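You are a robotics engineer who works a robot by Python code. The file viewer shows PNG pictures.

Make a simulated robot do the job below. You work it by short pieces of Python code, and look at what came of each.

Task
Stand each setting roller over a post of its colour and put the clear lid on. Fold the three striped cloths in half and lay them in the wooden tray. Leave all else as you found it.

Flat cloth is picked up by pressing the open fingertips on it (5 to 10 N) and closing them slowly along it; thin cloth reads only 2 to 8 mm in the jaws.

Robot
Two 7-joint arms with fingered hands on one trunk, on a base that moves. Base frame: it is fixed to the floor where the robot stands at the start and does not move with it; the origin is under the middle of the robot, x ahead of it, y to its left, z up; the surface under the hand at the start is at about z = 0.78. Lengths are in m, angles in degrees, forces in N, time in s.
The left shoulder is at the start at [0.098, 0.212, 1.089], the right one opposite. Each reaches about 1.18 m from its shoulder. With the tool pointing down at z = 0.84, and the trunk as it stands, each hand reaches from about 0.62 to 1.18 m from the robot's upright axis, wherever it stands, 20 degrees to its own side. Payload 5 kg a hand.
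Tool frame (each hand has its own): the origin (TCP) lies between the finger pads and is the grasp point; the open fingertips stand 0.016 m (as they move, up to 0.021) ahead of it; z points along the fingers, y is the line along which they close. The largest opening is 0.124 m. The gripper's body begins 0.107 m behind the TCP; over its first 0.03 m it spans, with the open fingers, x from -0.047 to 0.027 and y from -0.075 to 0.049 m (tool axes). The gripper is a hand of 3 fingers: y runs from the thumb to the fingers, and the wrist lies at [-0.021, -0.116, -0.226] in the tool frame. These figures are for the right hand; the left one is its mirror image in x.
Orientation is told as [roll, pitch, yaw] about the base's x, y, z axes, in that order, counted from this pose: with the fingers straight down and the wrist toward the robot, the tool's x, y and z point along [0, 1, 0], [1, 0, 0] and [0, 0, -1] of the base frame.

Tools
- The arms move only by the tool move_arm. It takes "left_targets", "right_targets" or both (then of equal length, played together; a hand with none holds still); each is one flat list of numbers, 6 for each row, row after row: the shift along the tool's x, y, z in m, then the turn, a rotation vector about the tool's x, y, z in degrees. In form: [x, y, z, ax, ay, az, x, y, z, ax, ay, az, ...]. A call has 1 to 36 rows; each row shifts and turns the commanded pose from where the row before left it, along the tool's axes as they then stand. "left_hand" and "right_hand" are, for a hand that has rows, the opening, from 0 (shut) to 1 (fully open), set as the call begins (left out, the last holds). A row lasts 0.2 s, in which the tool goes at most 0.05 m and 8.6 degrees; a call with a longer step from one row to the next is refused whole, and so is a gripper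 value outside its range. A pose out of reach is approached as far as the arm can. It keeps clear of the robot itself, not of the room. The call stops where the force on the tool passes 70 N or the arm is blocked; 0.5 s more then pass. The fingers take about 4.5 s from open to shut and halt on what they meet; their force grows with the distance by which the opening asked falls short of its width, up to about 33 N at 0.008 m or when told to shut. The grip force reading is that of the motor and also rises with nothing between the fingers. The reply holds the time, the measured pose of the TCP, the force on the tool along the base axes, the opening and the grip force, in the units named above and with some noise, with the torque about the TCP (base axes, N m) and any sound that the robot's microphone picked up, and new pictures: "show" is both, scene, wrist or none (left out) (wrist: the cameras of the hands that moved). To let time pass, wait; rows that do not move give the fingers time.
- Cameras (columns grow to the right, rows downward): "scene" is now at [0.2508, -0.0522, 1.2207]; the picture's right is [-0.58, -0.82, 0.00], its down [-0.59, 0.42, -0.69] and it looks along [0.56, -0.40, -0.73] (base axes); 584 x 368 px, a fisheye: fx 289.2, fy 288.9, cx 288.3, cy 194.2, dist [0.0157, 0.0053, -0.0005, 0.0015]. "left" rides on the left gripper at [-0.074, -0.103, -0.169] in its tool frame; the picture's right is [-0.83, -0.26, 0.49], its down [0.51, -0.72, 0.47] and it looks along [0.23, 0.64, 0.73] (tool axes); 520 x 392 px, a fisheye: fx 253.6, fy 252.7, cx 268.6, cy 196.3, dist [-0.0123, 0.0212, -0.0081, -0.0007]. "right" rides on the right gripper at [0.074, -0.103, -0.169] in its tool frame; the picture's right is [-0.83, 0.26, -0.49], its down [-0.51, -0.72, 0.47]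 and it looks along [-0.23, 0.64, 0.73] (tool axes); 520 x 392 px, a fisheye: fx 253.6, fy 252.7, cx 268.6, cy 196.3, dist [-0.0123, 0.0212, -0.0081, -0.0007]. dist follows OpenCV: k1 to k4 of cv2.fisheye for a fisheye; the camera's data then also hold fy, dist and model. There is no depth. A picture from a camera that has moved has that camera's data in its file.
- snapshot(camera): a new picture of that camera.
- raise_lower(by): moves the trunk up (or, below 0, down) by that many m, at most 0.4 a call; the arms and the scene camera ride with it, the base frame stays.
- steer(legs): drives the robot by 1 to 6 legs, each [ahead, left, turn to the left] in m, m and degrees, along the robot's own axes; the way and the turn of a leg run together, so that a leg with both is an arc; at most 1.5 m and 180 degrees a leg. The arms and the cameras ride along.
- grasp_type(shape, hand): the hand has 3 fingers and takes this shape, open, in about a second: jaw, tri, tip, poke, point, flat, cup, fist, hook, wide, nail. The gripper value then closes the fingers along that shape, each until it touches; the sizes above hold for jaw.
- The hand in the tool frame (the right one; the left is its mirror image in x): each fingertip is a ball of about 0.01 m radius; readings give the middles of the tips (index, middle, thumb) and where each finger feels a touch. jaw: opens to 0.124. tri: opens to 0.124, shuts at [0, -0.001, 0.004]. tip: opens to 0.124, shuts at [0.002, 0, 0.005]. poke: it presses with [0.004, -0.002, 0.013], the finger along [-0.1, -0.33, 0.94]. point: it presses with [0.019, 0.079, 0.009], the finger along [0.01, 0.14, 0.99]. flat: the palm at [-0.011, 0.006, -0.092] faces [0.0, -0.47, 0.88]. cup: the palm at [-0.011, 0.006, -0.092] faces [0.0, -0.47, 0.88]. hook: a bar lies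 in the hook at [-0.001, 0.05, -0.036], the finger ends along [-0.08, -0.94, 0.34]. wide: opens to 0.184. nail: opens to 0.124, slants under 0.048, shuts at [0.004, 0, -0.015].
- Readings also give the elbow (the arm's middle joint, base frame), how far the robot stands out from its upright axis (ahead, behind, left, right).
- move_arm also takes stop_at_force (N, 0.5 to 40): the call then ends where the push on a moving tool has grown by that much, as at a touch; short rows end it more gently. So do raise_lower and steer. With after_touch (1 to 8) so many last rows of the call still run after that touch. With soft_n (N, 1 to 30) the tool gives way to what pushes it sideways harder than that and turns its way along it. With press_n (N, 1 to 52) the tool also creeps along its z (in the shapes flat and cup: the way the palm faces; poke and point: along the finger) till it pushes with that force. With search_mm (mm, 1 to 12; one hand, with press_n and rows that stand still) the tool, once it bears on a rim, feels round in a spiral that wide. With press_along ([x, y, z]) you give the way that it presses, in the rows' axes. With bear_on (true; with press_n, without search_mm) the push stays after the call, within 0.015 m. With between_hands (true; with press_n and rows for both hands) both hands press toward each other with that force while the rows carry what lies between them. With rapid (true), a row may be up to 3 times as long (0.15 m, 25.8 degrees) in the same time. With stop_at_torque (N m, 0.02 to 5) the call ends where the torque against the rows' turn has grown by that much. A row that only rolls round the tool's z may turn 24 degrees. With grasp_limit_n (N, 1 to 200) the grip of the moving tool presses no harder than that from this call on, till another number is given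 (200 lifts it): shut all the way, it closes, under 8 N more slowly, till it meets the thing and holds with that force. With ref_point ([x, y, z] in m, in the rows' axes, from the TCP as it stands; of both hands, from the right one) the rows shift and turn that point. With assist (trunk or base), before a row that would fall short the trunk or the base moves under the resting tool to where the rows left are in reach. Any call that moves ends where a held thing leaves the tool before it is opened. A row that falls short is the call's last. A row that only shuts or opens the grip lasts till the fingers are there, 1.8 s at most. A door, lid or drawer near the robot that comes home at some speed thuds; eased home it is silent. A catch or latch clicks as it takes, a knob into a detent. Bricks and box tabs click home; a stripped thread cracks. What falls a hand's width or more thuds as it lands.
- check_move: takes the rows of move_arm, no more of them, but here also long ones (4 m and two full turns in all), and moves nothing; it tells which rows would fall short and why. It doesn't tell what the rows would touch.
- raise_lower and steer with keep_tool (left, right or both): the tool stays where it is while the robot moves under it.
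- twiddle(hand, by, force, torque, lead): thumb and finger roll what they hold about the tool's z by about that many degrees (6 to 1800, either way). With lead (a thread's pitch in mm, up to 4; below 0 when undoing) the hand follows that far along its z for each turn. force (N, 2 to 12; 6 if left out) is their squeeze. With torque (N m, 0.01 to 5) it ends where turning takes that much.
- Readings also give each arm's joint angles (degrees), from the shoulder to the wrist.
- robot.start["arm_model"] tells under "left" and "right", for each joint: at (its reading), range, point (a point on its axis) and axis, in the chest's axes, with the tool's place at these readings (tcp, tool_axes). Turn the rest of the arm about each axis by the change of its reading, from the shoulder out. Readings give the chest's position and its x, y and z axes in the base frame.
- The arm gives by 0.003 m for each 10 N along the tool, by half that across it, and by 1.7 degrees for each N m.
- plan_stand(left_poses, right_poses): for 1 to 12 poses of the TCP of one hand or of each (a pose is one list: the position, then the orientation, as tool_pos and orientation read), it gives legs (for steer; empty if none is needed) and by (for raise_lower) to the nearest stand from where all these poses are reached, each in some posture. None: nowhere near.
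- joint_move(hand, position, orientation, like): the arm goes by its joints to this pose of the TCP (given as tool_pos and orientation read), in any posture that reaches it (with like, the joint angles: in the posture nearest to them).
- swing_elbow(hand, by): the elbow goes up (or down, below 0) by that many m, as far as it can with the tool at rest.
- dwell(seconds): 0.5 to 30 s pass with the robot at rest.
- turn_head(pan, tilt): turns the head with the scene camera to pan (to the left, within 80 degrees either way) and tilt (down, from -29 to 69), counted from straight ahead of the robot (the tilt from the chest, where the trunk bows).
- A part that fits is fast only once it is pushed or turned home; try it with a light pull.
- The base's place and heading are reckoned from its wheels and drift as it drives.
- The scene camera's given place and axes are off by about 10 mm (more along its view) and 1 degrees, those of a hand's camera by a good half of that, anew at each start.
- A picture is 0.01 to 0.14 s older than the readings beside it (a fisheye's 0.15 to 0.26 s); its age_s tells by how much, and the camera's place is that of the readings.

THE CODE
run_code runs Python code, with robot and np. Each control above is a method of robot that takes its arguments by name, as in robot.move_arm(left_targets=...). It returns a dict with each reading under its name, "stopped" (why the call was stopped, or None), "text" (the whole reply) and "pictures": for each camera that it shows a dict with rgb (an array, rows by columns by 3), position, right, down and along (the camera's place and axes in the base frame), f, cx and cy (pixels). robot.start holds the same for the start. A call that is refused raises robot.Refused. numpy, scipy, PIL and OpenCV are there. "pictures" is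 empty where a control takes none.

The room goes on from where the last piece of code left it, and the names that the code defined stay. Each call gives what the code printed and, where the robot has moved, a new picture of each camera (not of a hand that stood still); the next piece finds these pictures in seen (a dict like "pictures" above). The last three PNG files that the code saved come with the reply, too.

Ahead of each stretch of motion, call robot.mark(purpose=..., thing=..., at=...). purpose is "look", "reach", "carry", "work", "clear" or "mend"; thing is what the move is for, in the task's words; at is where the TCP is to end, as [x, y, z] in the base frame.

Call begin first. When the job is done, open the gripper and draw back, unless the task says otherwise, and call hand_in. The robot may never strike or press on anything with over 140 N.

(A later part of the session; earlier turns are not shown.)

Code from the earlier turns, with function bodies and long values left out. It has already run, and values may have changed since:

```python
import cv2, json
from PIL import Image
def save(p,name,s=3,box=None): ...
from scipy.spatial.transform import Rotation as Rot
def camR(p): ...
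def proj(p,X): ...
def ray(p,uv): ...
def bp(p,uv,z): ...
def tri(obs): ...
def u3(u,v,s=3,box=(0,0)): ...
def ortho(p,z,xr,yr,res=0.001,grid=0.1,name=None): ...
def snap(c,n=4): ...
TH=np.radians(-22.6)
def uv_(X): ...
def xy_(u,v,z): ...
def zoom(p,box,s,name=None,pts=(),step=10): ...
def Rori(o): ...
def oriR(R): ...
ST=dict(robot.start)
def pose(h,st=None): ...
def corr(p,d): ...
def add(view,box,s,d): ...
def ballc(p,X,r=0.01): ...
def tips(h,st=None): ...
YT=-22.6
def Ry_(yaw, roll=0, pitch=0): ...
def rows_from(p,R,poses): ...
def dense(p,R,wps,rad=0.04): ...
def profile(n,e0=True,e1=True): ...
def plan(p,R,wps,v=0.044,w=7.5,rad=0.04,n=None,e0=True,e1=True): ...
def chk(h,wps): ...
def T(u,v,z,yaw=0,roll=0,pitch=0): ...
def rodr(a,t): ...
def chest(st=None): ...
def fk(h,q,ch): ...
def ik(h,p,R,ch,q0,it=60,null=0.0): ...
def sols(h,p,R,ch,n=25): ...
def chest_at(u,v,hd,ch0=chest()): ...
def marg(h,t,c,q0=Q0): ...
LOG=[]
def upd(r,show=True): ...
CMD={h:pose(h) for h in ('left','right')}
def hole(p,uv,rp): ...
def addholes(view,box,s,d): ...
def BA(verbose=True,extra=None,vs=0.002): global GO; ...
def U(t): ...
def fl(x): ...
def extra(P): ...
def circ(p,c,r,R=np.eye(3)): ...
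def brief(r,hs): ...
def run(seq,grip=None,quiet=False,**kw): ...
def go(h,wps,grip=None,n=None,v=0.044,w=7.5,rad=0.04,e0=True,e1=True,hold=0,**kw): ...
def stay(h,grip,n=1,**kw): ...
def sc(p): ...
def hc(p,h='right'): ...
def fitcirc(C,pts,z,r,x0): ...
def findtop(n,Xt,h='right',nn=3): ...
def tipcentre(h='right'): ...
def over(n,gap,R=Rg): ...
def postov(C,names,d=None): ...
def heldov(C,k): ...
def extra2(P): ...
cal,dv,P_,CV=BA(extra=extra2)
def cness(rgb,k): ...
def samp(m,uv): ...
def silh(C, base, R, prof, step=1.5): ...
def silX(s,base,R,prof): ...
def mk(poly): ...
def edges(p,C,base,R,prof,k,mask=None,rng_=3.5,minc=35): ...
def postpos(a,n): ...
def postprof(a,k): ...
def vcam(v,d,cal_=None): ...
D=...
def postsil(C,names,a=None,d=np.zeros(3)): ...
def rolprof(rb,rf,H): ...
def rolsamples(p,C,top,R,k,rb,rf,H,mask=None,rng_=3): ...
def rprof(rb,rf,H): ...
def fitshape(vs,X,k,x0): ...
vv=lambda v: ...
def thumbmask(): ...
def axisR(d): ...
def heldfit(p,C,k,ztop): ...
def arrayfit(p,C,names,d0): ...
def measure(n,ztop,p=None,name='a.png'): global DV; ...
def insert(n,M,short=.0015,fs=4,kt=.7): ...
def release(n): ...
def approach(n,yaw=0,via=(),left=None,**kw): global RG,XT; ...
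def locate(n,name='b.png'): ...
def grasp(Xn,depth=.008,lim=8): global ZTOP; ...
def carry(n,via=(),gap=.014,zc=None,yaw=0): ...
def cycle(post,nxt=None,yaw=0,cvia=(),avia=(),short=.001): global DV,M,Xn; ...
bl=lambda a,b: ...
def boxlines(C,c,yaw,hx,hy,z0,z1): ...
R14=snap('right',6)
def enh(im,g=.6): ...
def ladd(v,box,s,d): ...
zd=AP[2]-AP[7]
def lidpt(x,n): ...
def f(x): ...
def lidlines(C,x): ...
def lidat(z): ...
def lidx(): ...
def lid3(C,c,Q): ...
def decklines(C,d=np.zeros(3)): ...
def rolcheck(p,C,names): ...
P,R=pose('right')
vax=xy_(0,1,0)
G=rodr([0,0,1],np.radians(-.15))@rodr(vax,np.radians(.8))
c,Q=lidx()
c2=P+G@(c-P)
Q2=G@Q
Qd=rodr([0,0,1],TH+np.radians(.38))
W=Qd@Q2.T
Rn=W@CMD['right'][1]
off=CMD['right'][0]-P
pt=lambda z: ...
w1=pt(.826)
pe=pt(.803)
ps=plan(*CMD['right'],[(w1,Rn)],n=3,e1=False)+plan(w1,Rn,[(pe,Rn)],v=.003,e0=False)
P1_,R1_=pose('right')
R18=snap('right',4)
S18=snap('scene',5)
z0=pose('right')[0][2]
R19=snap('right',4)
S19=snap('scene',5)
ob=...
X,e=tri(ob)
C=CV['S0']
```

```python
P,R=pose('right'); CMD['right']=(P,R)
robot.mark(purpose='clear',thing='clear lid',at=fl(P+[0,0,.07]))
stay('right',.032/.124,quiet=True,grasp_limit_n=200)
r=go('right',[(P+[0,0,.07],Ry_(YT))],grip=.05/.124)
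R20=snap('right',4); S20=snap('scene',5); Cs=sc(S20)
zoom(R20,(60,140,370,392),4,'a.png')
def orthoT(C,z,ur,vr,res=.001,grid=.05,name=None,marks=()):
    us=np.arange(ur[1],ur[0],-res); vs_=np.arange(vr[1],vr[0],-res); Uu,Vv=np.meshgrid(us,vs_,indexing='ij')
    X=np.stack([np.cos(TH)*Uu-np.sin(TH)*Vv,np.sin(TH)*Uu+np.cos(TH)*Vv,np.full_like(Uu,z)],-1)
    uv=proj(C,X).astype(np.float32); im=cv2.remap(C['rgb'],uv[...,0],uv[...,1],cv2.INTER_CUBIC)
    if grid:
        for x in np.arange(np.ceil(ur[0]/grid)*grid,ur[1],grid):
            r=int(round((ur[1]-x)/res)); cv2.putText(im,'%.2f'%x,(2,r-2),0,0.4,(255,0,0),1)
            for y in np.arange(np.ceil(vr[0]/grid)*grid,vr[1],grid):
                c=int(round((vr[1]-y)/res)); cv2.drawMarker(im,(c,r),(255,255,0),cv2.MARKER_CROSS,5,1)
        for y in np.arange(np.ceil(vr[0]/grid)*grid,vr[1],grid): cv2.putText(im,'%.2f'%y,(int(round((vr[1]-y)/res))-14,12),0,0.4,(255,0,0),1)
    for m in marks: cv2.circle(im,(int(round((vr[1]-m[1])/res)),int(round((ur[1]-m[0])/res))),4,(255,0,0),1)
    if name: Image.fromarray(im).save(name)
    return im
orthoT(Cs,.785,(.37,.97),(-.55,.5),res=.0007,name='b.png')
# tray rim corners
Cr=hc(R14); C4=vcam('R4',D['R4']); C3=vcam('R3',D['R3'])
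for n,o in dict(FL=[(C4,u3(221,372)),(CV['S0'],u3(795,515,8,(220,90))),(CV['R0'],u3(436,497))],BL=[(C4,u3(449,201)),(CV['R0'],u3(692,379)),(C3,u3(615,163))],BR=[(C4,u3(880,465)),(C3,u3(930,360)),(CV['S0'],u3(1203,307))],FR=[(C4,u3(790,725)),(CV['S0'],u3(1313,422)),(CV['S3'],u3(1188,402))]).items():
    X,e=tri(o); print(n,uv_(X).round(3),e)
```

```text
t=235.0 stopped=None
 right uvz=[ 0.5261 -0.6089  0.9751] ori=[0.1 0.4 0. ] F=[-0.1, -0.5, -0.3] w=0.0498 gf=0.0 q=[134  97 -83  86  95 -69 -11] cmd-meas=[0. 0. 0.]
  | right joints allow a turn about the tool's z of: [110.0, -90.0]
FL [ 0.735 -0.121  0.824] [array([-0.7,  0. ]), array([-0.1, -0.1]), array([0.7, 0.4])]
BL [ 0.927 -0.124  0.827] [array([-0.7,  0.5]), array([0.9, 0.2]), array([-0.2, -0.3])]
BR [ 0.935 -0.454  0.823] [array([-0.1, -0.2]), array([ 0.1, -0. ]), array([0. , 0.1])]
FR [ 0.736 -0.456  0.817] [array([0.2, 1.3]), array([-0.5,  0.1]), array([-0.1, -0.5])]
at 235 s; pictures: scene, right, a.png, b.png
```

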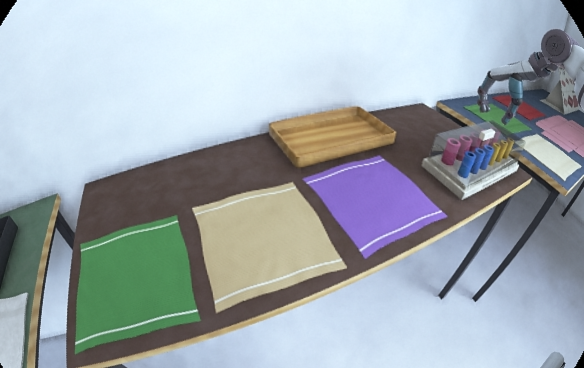

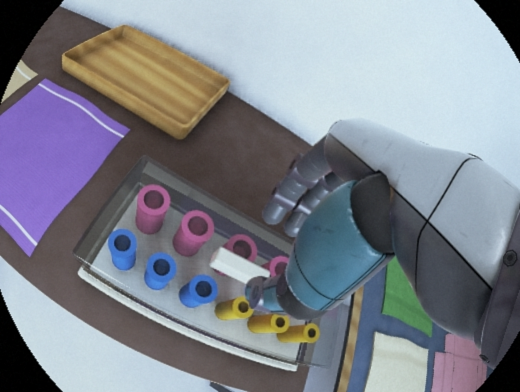

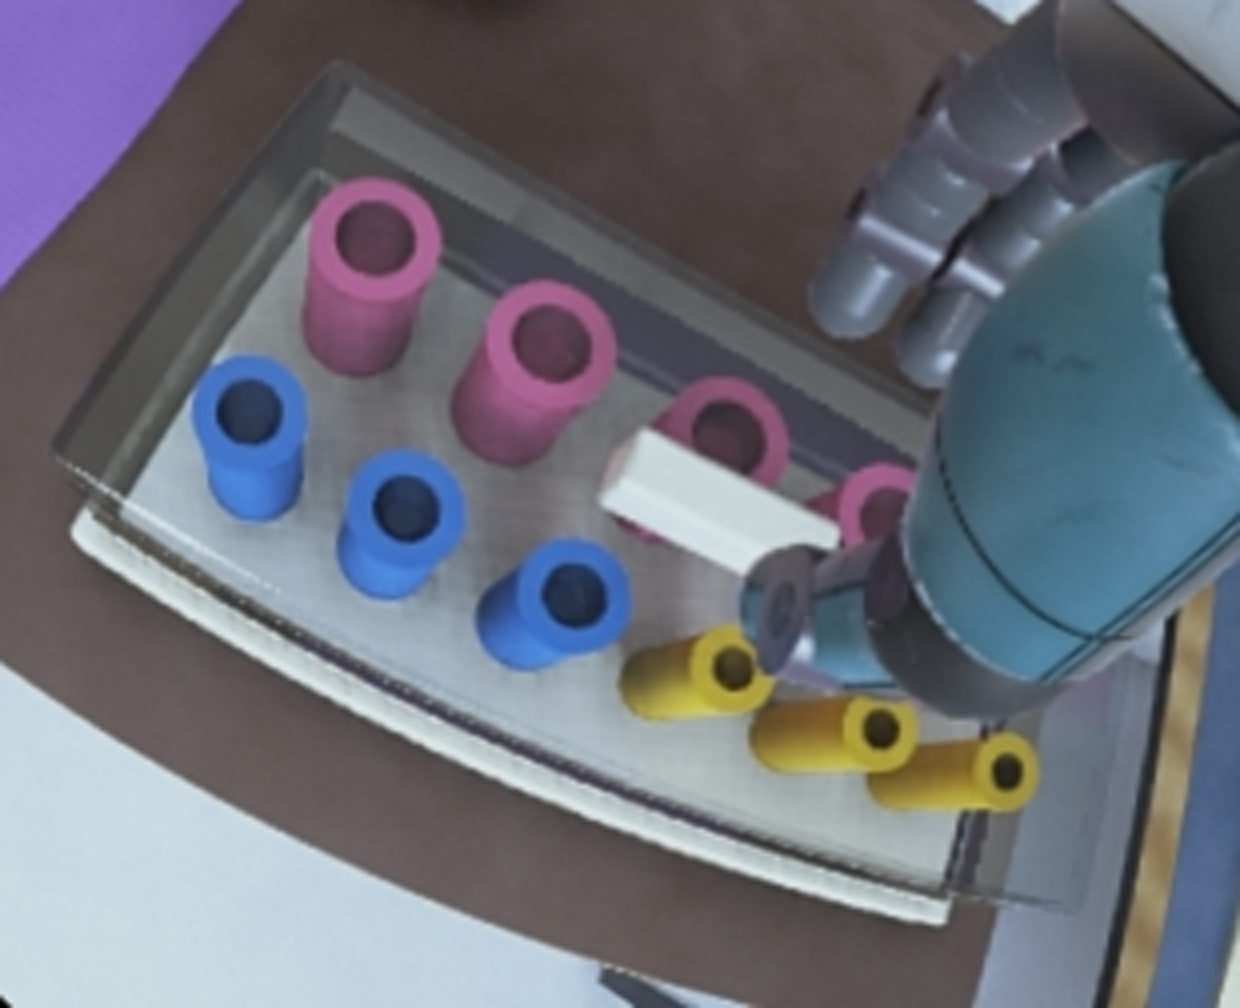

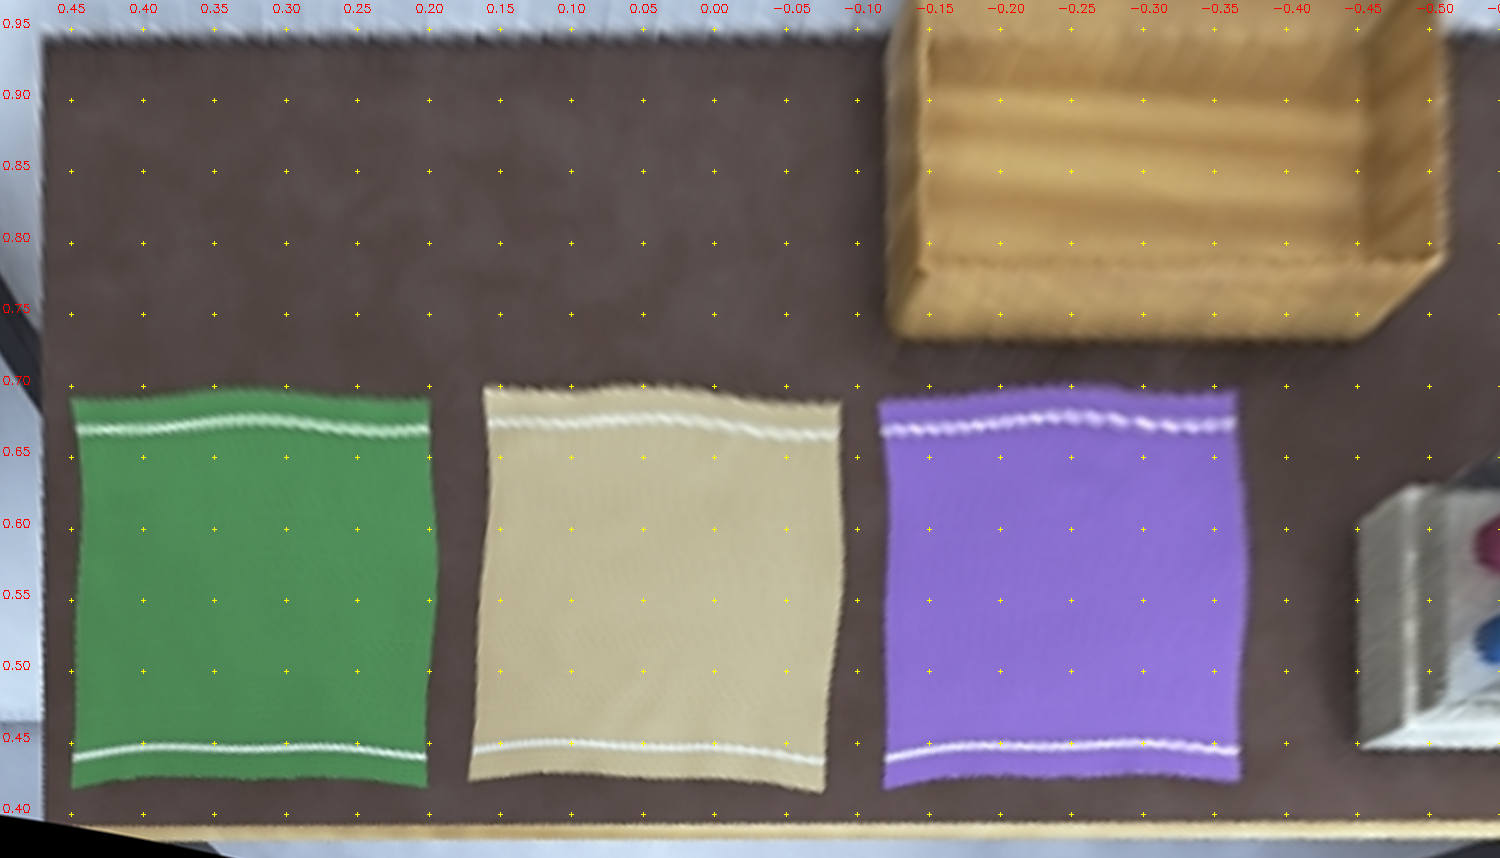

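```python
ch0=(np.array(robot.start['chest position']),chest(robot.start)[1])
for u,v in [(-.08,.17),(-.1,.05),(-.1,-.03),(-.14,0),(-.14,-.06),(-.18,-.03),(-.18,-.1)]:
    c=chest_at(u,v,0,ch0); o={}
    for n,(uu,vv,z,pt) in dict(g=(.557,.32,.8,0),gH=(.6,.32,.99,0),b=(.557,.037,.8,0),bH=(.6,.037,.99,0),p=(.558,-.245,.8,0),tH=(.875,-.288,.98,-15),tL=(.885,-.288,.91,-15),tE=(.79,-.288,.82,0),nb=(.44,.037,.8,0)).items():
        o[n]=(marg('left',T(uu,vv+.097,z,-12,0,pt),c),marg('right',T(uu,vv-.097,z,12,0,pt),c))
    print(u,v,o)
print(Ry_(YT,0,-15)[:,2],uv_(Ry_(YT,0,-15)[:,2]))
```

```text
-0.08 0.17 {'g': (12, 19), 'gH': (20, 26), 'b': (18, 12), 'bH': (25, 20), 'p': (22, 29), 'tH': (9, 57), 'tL': (8, 61), 'tE': (11, 58), 'nb': (3, -44)}
-0.1 0.05 {'g': (20, 27), 'gH': (28, 26), 'b': (15, 14), 'bH': (23, 22), 'p': (27, 22), 'tH': (23, 56), 'tL': (23, 60), 'tE': (25, 56), 'nb': (-8, -15)}
-0.1 -0.03 {'g': (26, 27), 'gH': (33, 26), 'b': (14, 17), 'bH': (22, 25), 'p': (26, 17), 'tH': (32, 56), 'tL': (32, 60), 'tE': (34, 54), 'nb': (-22, 1)}
-0.14 0 {'g': (29, 29), 'gH': (36, 28), 'b': (20, 21), 'bH': (28, 29), 'p': (30, 24), 'tH': (25, 55), 'tL': (25, 59), 'tE': (28, 55), 'nb': (3, 5)}
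-0.14 -0.06 {'g': (33, 26), 'gH': (41, 26), 'b': (20, 24), 'bH': (28, 29), 'p': (29, 22), 'tH': (32, 54), 'tL': (32, 58), 'tE': (35, 53), 'nb': (3, 8)}
-0.18 -0.03 {'g': (36, 30), 'gH': (42, 28), 'b': (26, 28), 'bH': (34, 31), 'p': (32, 29), 'tH': (25, 53), 'tL': (24, 57), 'tE': (28, 55), 'nb': (9, 12)}
-0.18 -0.1 {'g': (42, 21), 'gH': (43, 20), 'b': (26, 32), 'bH': (35, 30), 'p': (32, 27), 'tH': (32, 53), 'tL': (32, 57), 'tE': (35, 53), 'nb': (9, 16)}
[ 0.23894439 -0.09946295 -0.96592583] [ 2.58819045e-01 -1.38777878e-17 -9.65925826e-01]
at 235 s; pictures: none, as the robot has not moved
```

```python
def go2(wl,wr,grip=None,n=None,v=.044,w=7.5,rad=.04,e0=True,e1=True,hold=0,check=False,**kw):
    W={'left':wl,'right':wr}
    if n is None: n=max(len(plan(*CMD[h],W[h],v=v,w=w,rad=rad,e0=e0,e1=e1)) for h in W)
    seq={h:plan(*CMD[h],W[h],v=v,w=w,rad=rad,n=n,e0=e0,e1=e1) for h in W}
    for h in seq: seq[h]+=[seq[h][-1]]*hold
    if check:
        r=robot.check_move(**{h+'_targets':rows_from(*CMD[h],seq[h]) for h in seq}); print(r['text']); return 'fall short' not in r['text']
    return run(seq,None if grip is None else {h:grip for h in W},**kw)
def rebase():
    for h in CMD: CMD[h]=pose(h)
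rebase()
wl=[T(.638,.072,.93,-12)]; wr=[T(.57,-.40,.975,5),T(.638,-.122,.93,12)]
if go2(wl,wr,check=True):
    robot.mark(purpose='reach',thing='purple striped cloth',at=fl(xy_(.56,-.342,.80)))
    go2(wl,wr,grip=.05/.124)
    upd(robot.turn_head(pan=-6,tilt=45),False)
    r=upd(robot.steer(legs=[[-0.08,-0.22,0]]),False); rebase(); brief(r,['left','right']); print(uv_([*ST['robot x, y, heading'][:2],0]),ST['robot x, y, heading'])
    S21=snap('scene',4); R21=snap('right',4); L21=snap('left',4)
    a=orthoT(sc(S21),.785,(.37,.97),(-.55,.5),res=.0007,name='a.png')
    a=orthoT(hc(L21,'left'),.785,(.37,.77),(-.45,-.05),res=.0006); b=orthoT(hc(R21),.785,(.37,.77),(-.45,-.05),res=.0006); Image.fromarray(np.hstack([a,b])).save('b.png')
```

```text
every row is in reach
left fingertips at the last pose, as now bent (base frame): [[0.669, -0.226, 0.926], [0.685, -0.206, 0.925], [0.557, -0.138, 0.929]]
right fingertips at the last pose, as now bent (base frame): [[0.576, -0.356, 0.926], [0.571, -0.38, 0.926], [0.505, -0.351, 0.928]]
t=239.0 stopped=None
 left uvz=[0.6369 0.0713 0.9302] ori=[  0.    0.1 -12.1] F=[0.0, -0.4, -0.2] w=0.0505 gf=0.1 q=[117  22 -71 111  52 -95  68] cmd-meas=[ 1.3  0.2 -0.2]
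 right uvz=[ 0.6371 -0.1222  0.9311] ori=[-0.3 -0.3 12.1] F=[0.1, -0.9, -0.2] w=0.0498 gf=0.0 q=[131  70 -87 119  72 -66  41] cmd-meas=[ 0.9 -0.2 -1.1]
  | left joints allow a turn about the tool's z of: [220.0, -140.0]
  | right joints allow a turn about the tool's z of: [140.0, -200.0]
t=242.9 stopped=None
 left uvz=[ 0.5577 -0.1461  0.9304] ori=[ -0.1   0.1 -12. ] F=[0.0, -0.1, -0.1] w=0.0505 gf=0.1 q=[117  22 -71 111  52 -95  68] cmd-meas=[0. 0. 0.]
 right uvz=[ 0.5575 -0.3401  0.9313] ori=[-0.3 -0.3 12.1] F=[-0.2, -0.6, -0.3] w=0.0498 gf=0.1 q=[131  70 -87 119  72 -66  41] cmd-meas=[0. 0. 0.]
[-0.16016796 -0.04067524  0.        ] [-0.1635, 0.024, -22.6]
at 243 s; pictures: scene, right, left, a.png, b.png
```

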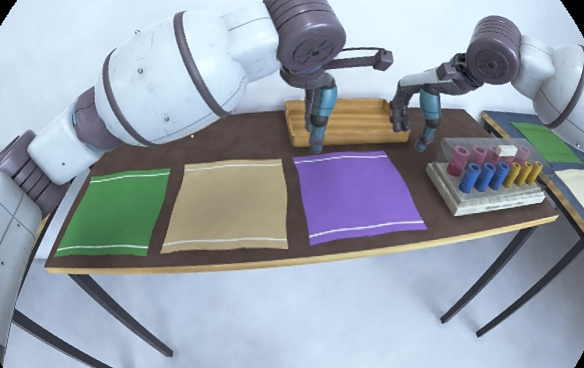

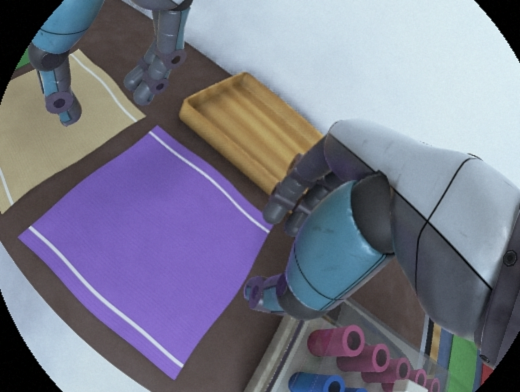

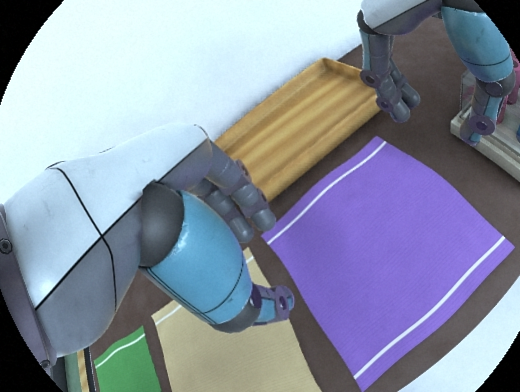

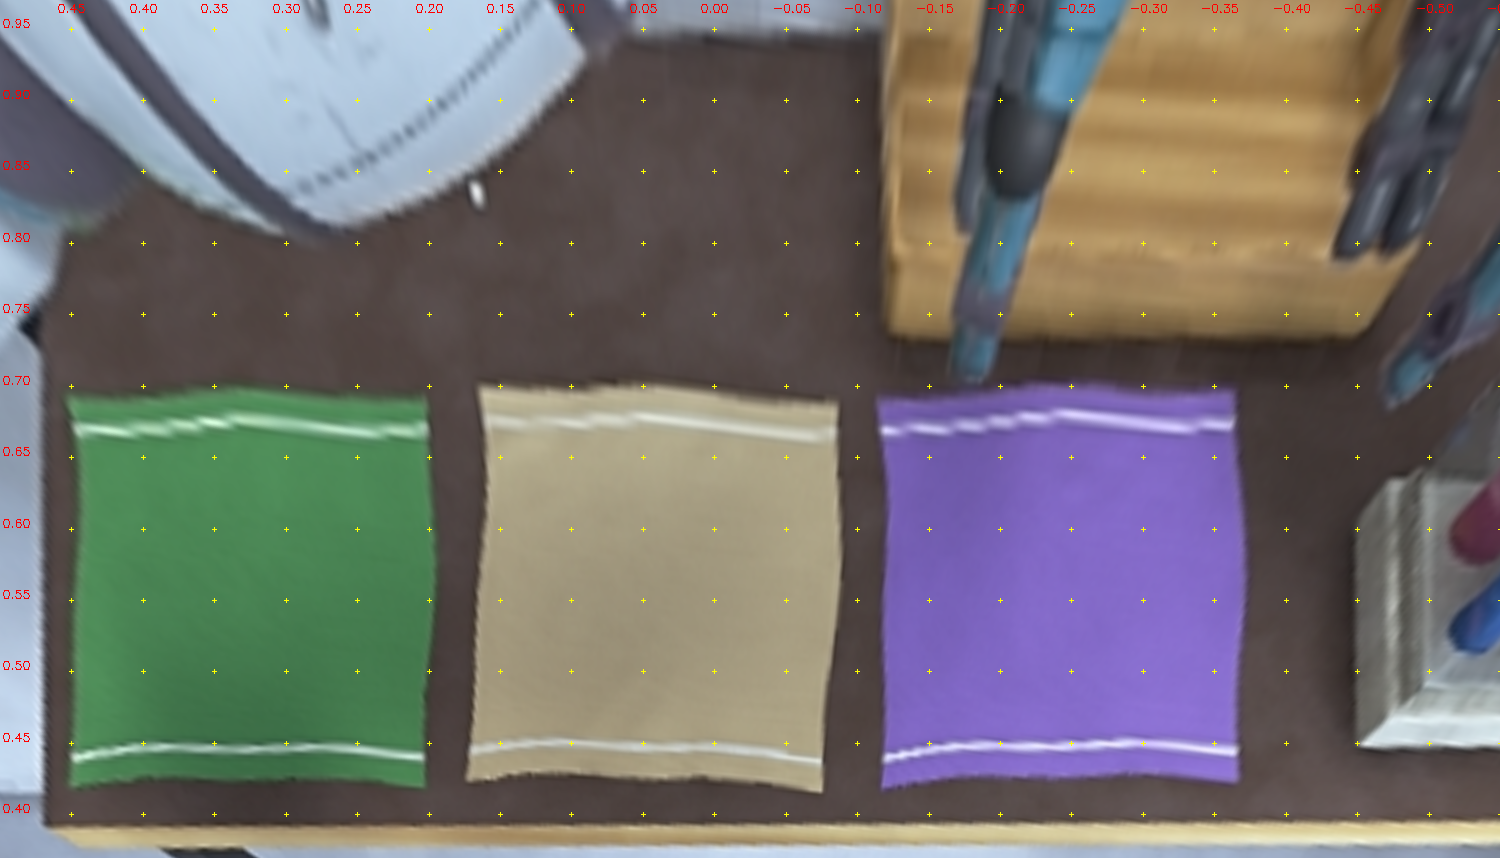

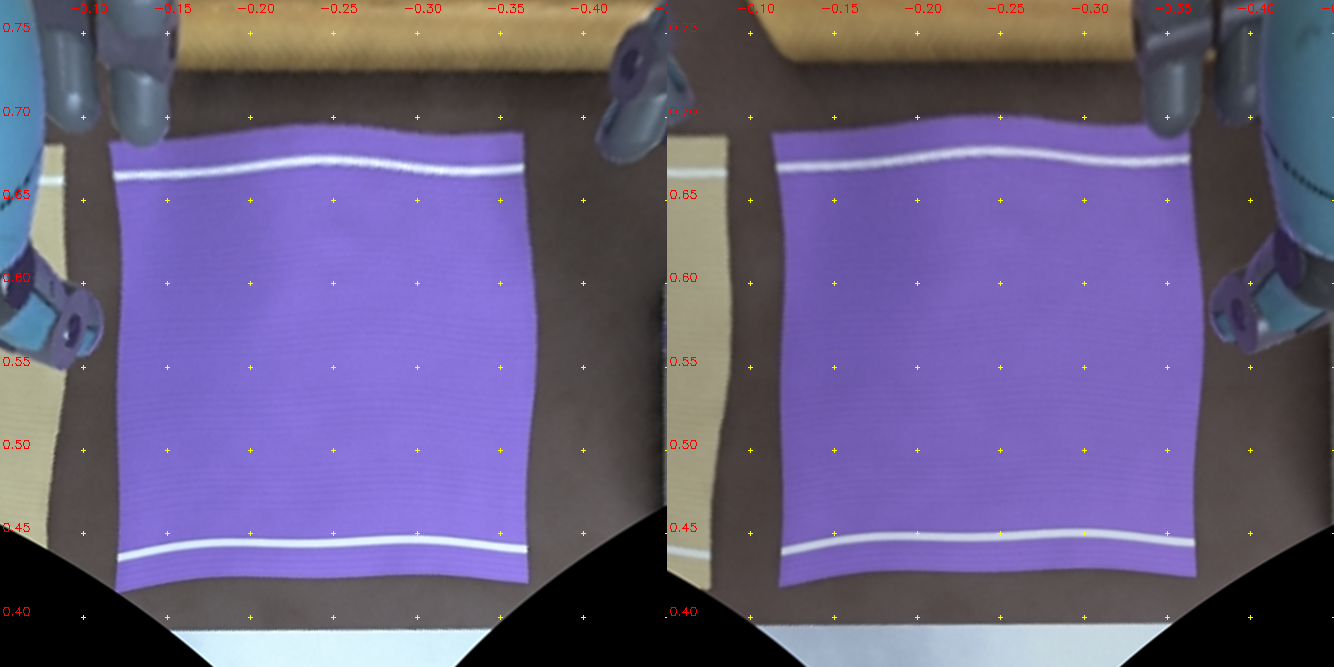

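```python
def pinch(L,Rr,z=.806,press=7,yaw=12,n=None):
    wl=[T(L[0],L[1],z+.03,-yaw,0,-1.3),T(L[0],L[1],z,-yaw,0,-1.3)]; wr=[T(Rr[0],Rr[1],z+.03,yaw,0,-1.3),T(Rr[0],Rr[1],z,yaw,0,-1.3)]
    go2(wl,wr,v=.034,n=n)
    r=run({h:[CMD[h]]*6 for h in CMD},press_n=press)
    return r
def shut(press=7):
    r=run({h:[CMD[h]]*4 for h in CMD},{h:0. for h in CMD},press_n=press,grasp_limit_n=200)
    print(ST['left_fingertips'],ST['right_fingertips']); return r
robot.mark(purpose='reach',thing='purple striped cloth, middle line',at=fl(xy_(.5605,-.342,.80)))
r=pinch((.555,-.148),(.5605,-.341))
if min(ST['left_ft_force'][2],ST['right_ft_force'][2])>3:
    robot.mark(purpose='work',thing='pinch up the purple cloth at its middle line',at=fl(pose('right')[0]))
    r=shut()
def look3(n=2):
    global Sx,Lx,Rx
    Sx=snap('scene',n); Lx=snap('left',n); Rx=snap('right',n)
look3(); Image.fromarray(np.hstack([zoom(Lx,(180,40,520,392),2.5),zoom(Rx,(0,40,340,392),2.5)])).save('a.png'); zoom(Sx,(260,90,480,270),5,'b.png');
```

```text
t=244.4 stopped=None
 left uvz=[ 0.5553 -0.1486  0.8062] ori=[  0.2  -1.3 -12. ] F=[0.0, -0.3, 0.0] w=0.0505 gf=0.0 q=[108  24 -78 112  40 -88  71] cmd-meas=[ 0.   0.7 -0.2]
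 right uvz=[ 0.5603 -0.3417  0.806 ] ori=[-0.1 -1.3 12.1] F=[-0.1, -0.6, -0.5] w=0.0498 gf=0.1 q=[122  71 -93 119  58 -56  46] cmd-meas=[0.4 0.6 0. ]
  | left joints allow a turn about the tool's z of: [230.0, -100.0]
  | right joints allow a turn about the tool's z of: [130.0, -210.0]
t=246.0 stopped=None
 left uvz=[ 0.5549 -0.1487  0.7936] ori=[  0.1  -1.1 -12. ] F=[0.0, 0.2, 7.6] w=0.0508 gf=0.0 q=[107  24 -78 112  39 -87  70] cmd-meas=[0. 0. 0.]
 right uvz=[ 0.5602 -0.3414  0.8024] ori=[-0.1 -1.1 12.1] F=[-0.2, -1.2, 7.4] w=0.0493 gf=0.0 q=[121  70 -93 119  58 -55  46] cmd-meas=[0. 0. 0.]
  | left_mean force: [0.06, -0.32, 2.02]
  | left_touch: [-, -, [-0.0049, -0.0417, 0.0161]]
  | right_mean force: [-0.25, -0.83, 4.75]
  | right_touch: [-, -, [0.0039, -0.04, 0.0154]]
  | left joints allow a turn about the tool's z of: [230.0, -100.0]
  | right joints allow a turn about the tool's z of: [130.0, -210.0]
t=249.1 stopped=stopped in row 1 (left hand): the held thing left the tool; the commanded pose is now the measured one
 left uvz=[ 0.5536 -0.1485  0.792 ] ori=[  0.1  -1.1 -12.1] F=[-2.1, 0.5, 3.0] w=0.0000 gf=32.9 q=[107  24 -78 112  39 -88  70] cmd-meas=[0. 0. 0.]
 right uvz=[ 0.559  -0.3405  0.8037] ori=[ 0.  -0.8 12.1] F=[-0.6, 0.6, 1.3] w=0.0000 gf=3.3 q=[121  70 -93 119  59 -56  46] cmd-meas=[0. 0. 0.]
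  | left joints allow a turn about the tool's z of: [230.0, -100.0]
  | right joints allow a turn about the tool's z of: [130.0, -210.0]
  | stopped in row 1 (left hand): the held thing left the tool; the commanded pose is now the measured one
[[-0.0099, -0.0025, 0.0023], [0.0148, -0.0025, 0.0021], [0.0003, -0.0128, 0.0019]] [[0.0075, 0.0019, 0.0049], [-0.016, 0.0014, 0.0048], [0.0003, -0.0129, 0.0041]]
at 250 s; pictures: scene, right, left, a.png, b.png
```

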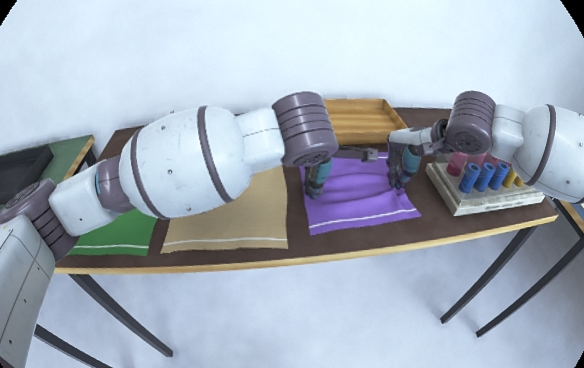

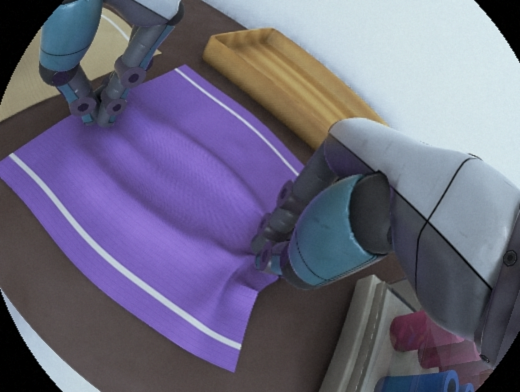

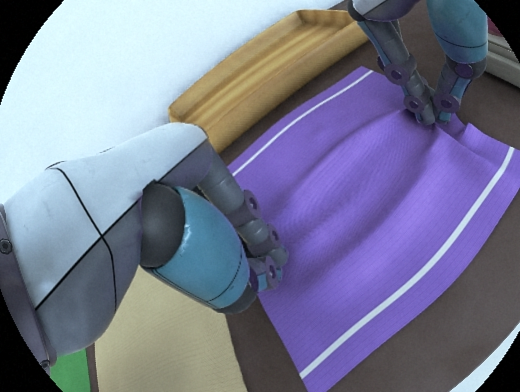

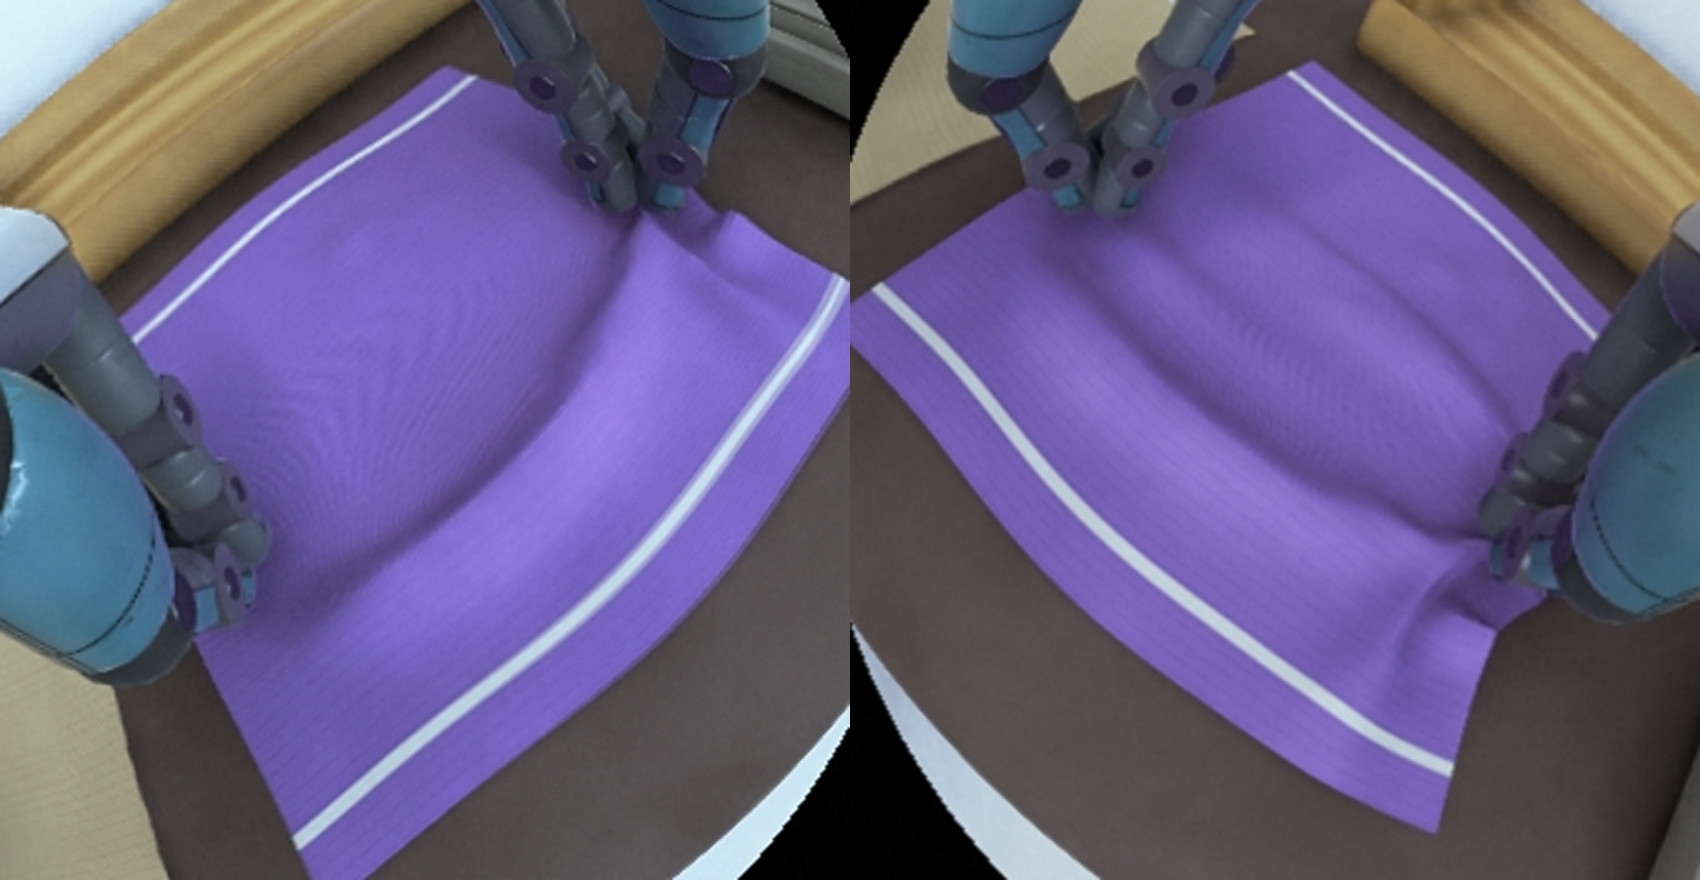

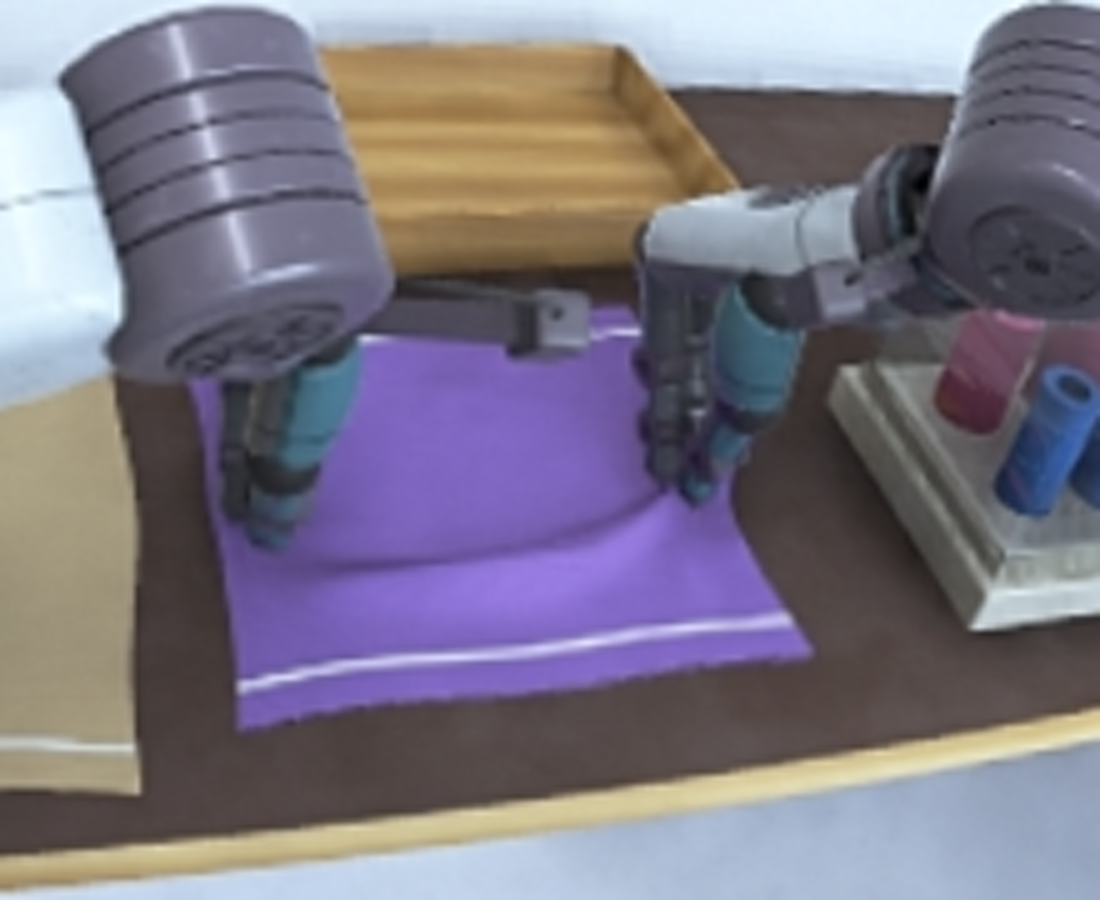

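```python
print(LOG[-1])
look3(4)
a=orthoT(hc(Lx,'left'),.778,(.37,.77),(-.45,-.05),res=.0006); b=orthoT(hc(Rx),.787,(.37,.77),(-.45,-.05),res=.0006); Image.fromarray(np.hstack([a,b])).save('b.png')
Image.fromarray(np.vstack([np.hstack([zoom(Lx,(395,75,485,165),7),zoom(Rx,(55,75,145,165),7)]),np.hstack([zoom(Lx,(225,225,315,315),7),zoom(Rx,(215,215,305,305),7)])])).save('a.png')
```

```text
clock: 249.1
left_tool_pos: [0.454, -0.3498, 0.792]
left_orientation: [0.1, -1.1, -34.7]
left_ft_force: [-2.1, 0.5, 3.0]
left_torque: [0.08, 0.06, 0.01]
left_grip_width: 0.0
left_gripper_force: 32.9
left_shape: jaw
left_fingertips: [[-0.0099, -0.0025, 0.0023], [0.0148, -0.0025, 0.0021], [0.0003, -0.0128, 0.0019]]
left_joint angles: [107.2, 23.8, -78.4, 111.9, 39.1, -87.5, 70.5]
left_elbow: [0.467, 0.1619, 0.9499]
right_tool_pos: [0.3852, -0.5292, 0.8037]
right_orientation: [0.0, -0.8, -10.5]
right_ft_force: [-0.6, 0.6, 1.3]
right_torque: [0.02, -0.03, 0.01]
right_grip_width: 0.0
right_gripper_force: 3.3
right_shape: jaw
right_fingertips: [[0.0075, 0.0019, 0.0049], [-0.016, 0.0014, 0.0048], [0.0003, -0.0129, 0.0041]]
right_joint angles: [121.4, 70.4, -92.7, 119.1, 58.8, -55.8, 46.3]
right_elbow: [-0.145, -0.692, 1.0711]
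left joints allow a turn about the tool's z of: [230.0, -100.0]
right joints allow a turn about the tool's z of: [130.0, -210.0]
trunk travel left (down, up): [-0.278, 0.286]
robot x, y, heading: [-0.1637, 0.0237, -22.6]
stands out: [0.78, 0.3, 0.45, 0.73]
chest position: [-0.0892, -0.0105, 1.1005]
chest axes: [[0.747, -0.3106, -0.5878], [0.3837, 0.9235, -0.0003], [0.5429, -0.2253, 0.809]]
head pan, tilt: [-5.9, 45.0]
stopped in row 1 (left hand): the held thing left the tool; the commanded pose is now the measured one
at 250 s; pictures: b.png, a.png
```

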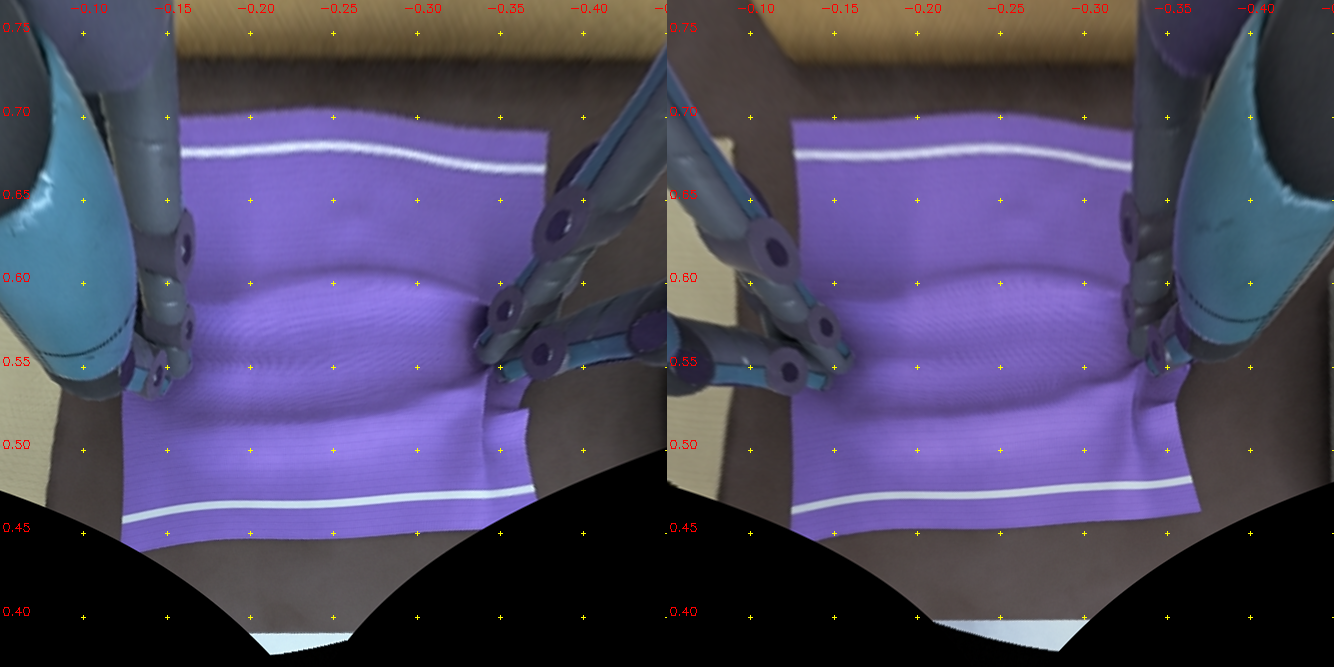

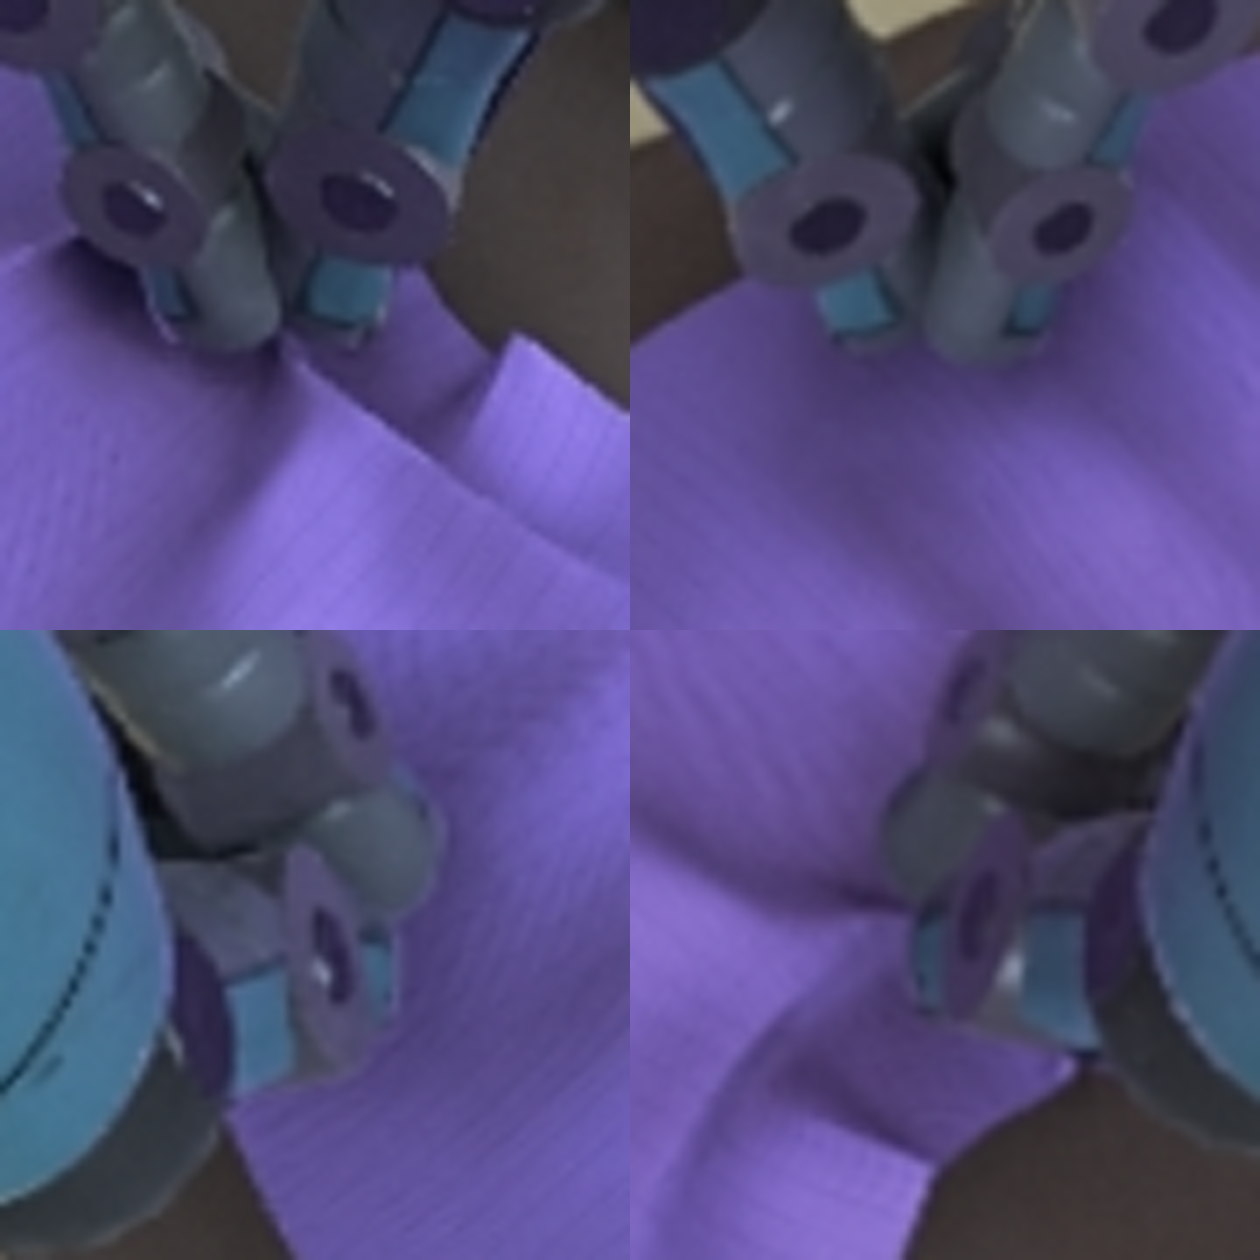

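```python
rebase()
robot.mark(purpose='mend',thing='purple cloth: pinch it anew',at=fl(xy_(.574,-.34,.825)))
ZL,ZR=.7936,.8024
wl=[T(.569,-.153,ZL+.025,-12,0,.9)]; wr=[T(.575,-.341,ZR+.025,12,0,.9)]
seq={h:[CMD[h]]*2+plan(*CMD[h],w,n=8) for h,w in(('left',wl),('right',wr))}
r=run(seq,{h:.07/.124 for h in seq}); print(ST['left_fingertips'],ST['right_fingertips'])
look3(3)
def both(ur,vr,name='b.png',zl=.778,zr=.787,res=.0006):
    tl=[uv_(t) for t in tips('left')]; tr=[uv_(t) for t in tips('right')]
    a=orthoT(hc(Lx,'left'),zl,ur,vr,res=res,marks=tl); b=orthoT(hc(Rx),zr,ur,vr,res=res,marks=tr); Image.fromarray(np.hstack([a,b])).save(name)
both((.37,.77),(-.45,-.05)); orthoT(sc(Sx),.785,(.37,.77),(-.45,-.05),res=.0006,name='a.png');
```

```text
t=255.0 stopped=None
 left uvz=[ 0.5703 -0.1533  0.817 ] ori=[  0.1   0.9 -12. ] F=[-0.1, -0.5, -0.1] w=0.0703 gf=0.0 q=[109  22 -76 108  43 -88  68] cmd-meas=[-1.1  0.8  1.6]
 right uvz=[ 0.5748 -0.3418  0.8251] ori=[ 0.   0.6 12.2] F=[-0.1, -0.4, -0.3] w=0.0675 gf=0.0 q=[123  69 -91 116  63 -58  43] cmd-meas=[0.5 0.6 2.3]
  | left joints allow a turn about the tool's z of: [220.0, -110.0]
  | right joints allow a turn about the tool's z of: [130.0, -200.0]
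[[-0.0086, 0.044, 0.0053], [0.0162, 0.0448, 0.0045], [0.0001, -0.0457, 0.0037]] [[0.0079, 0.0438, 0.0051], [-0.0159, 0.0438, 0.0047], [0.0003, -0.0464, 0.0028]]
at 255 s; pictures: scene, right, left, b.png, a.png
```

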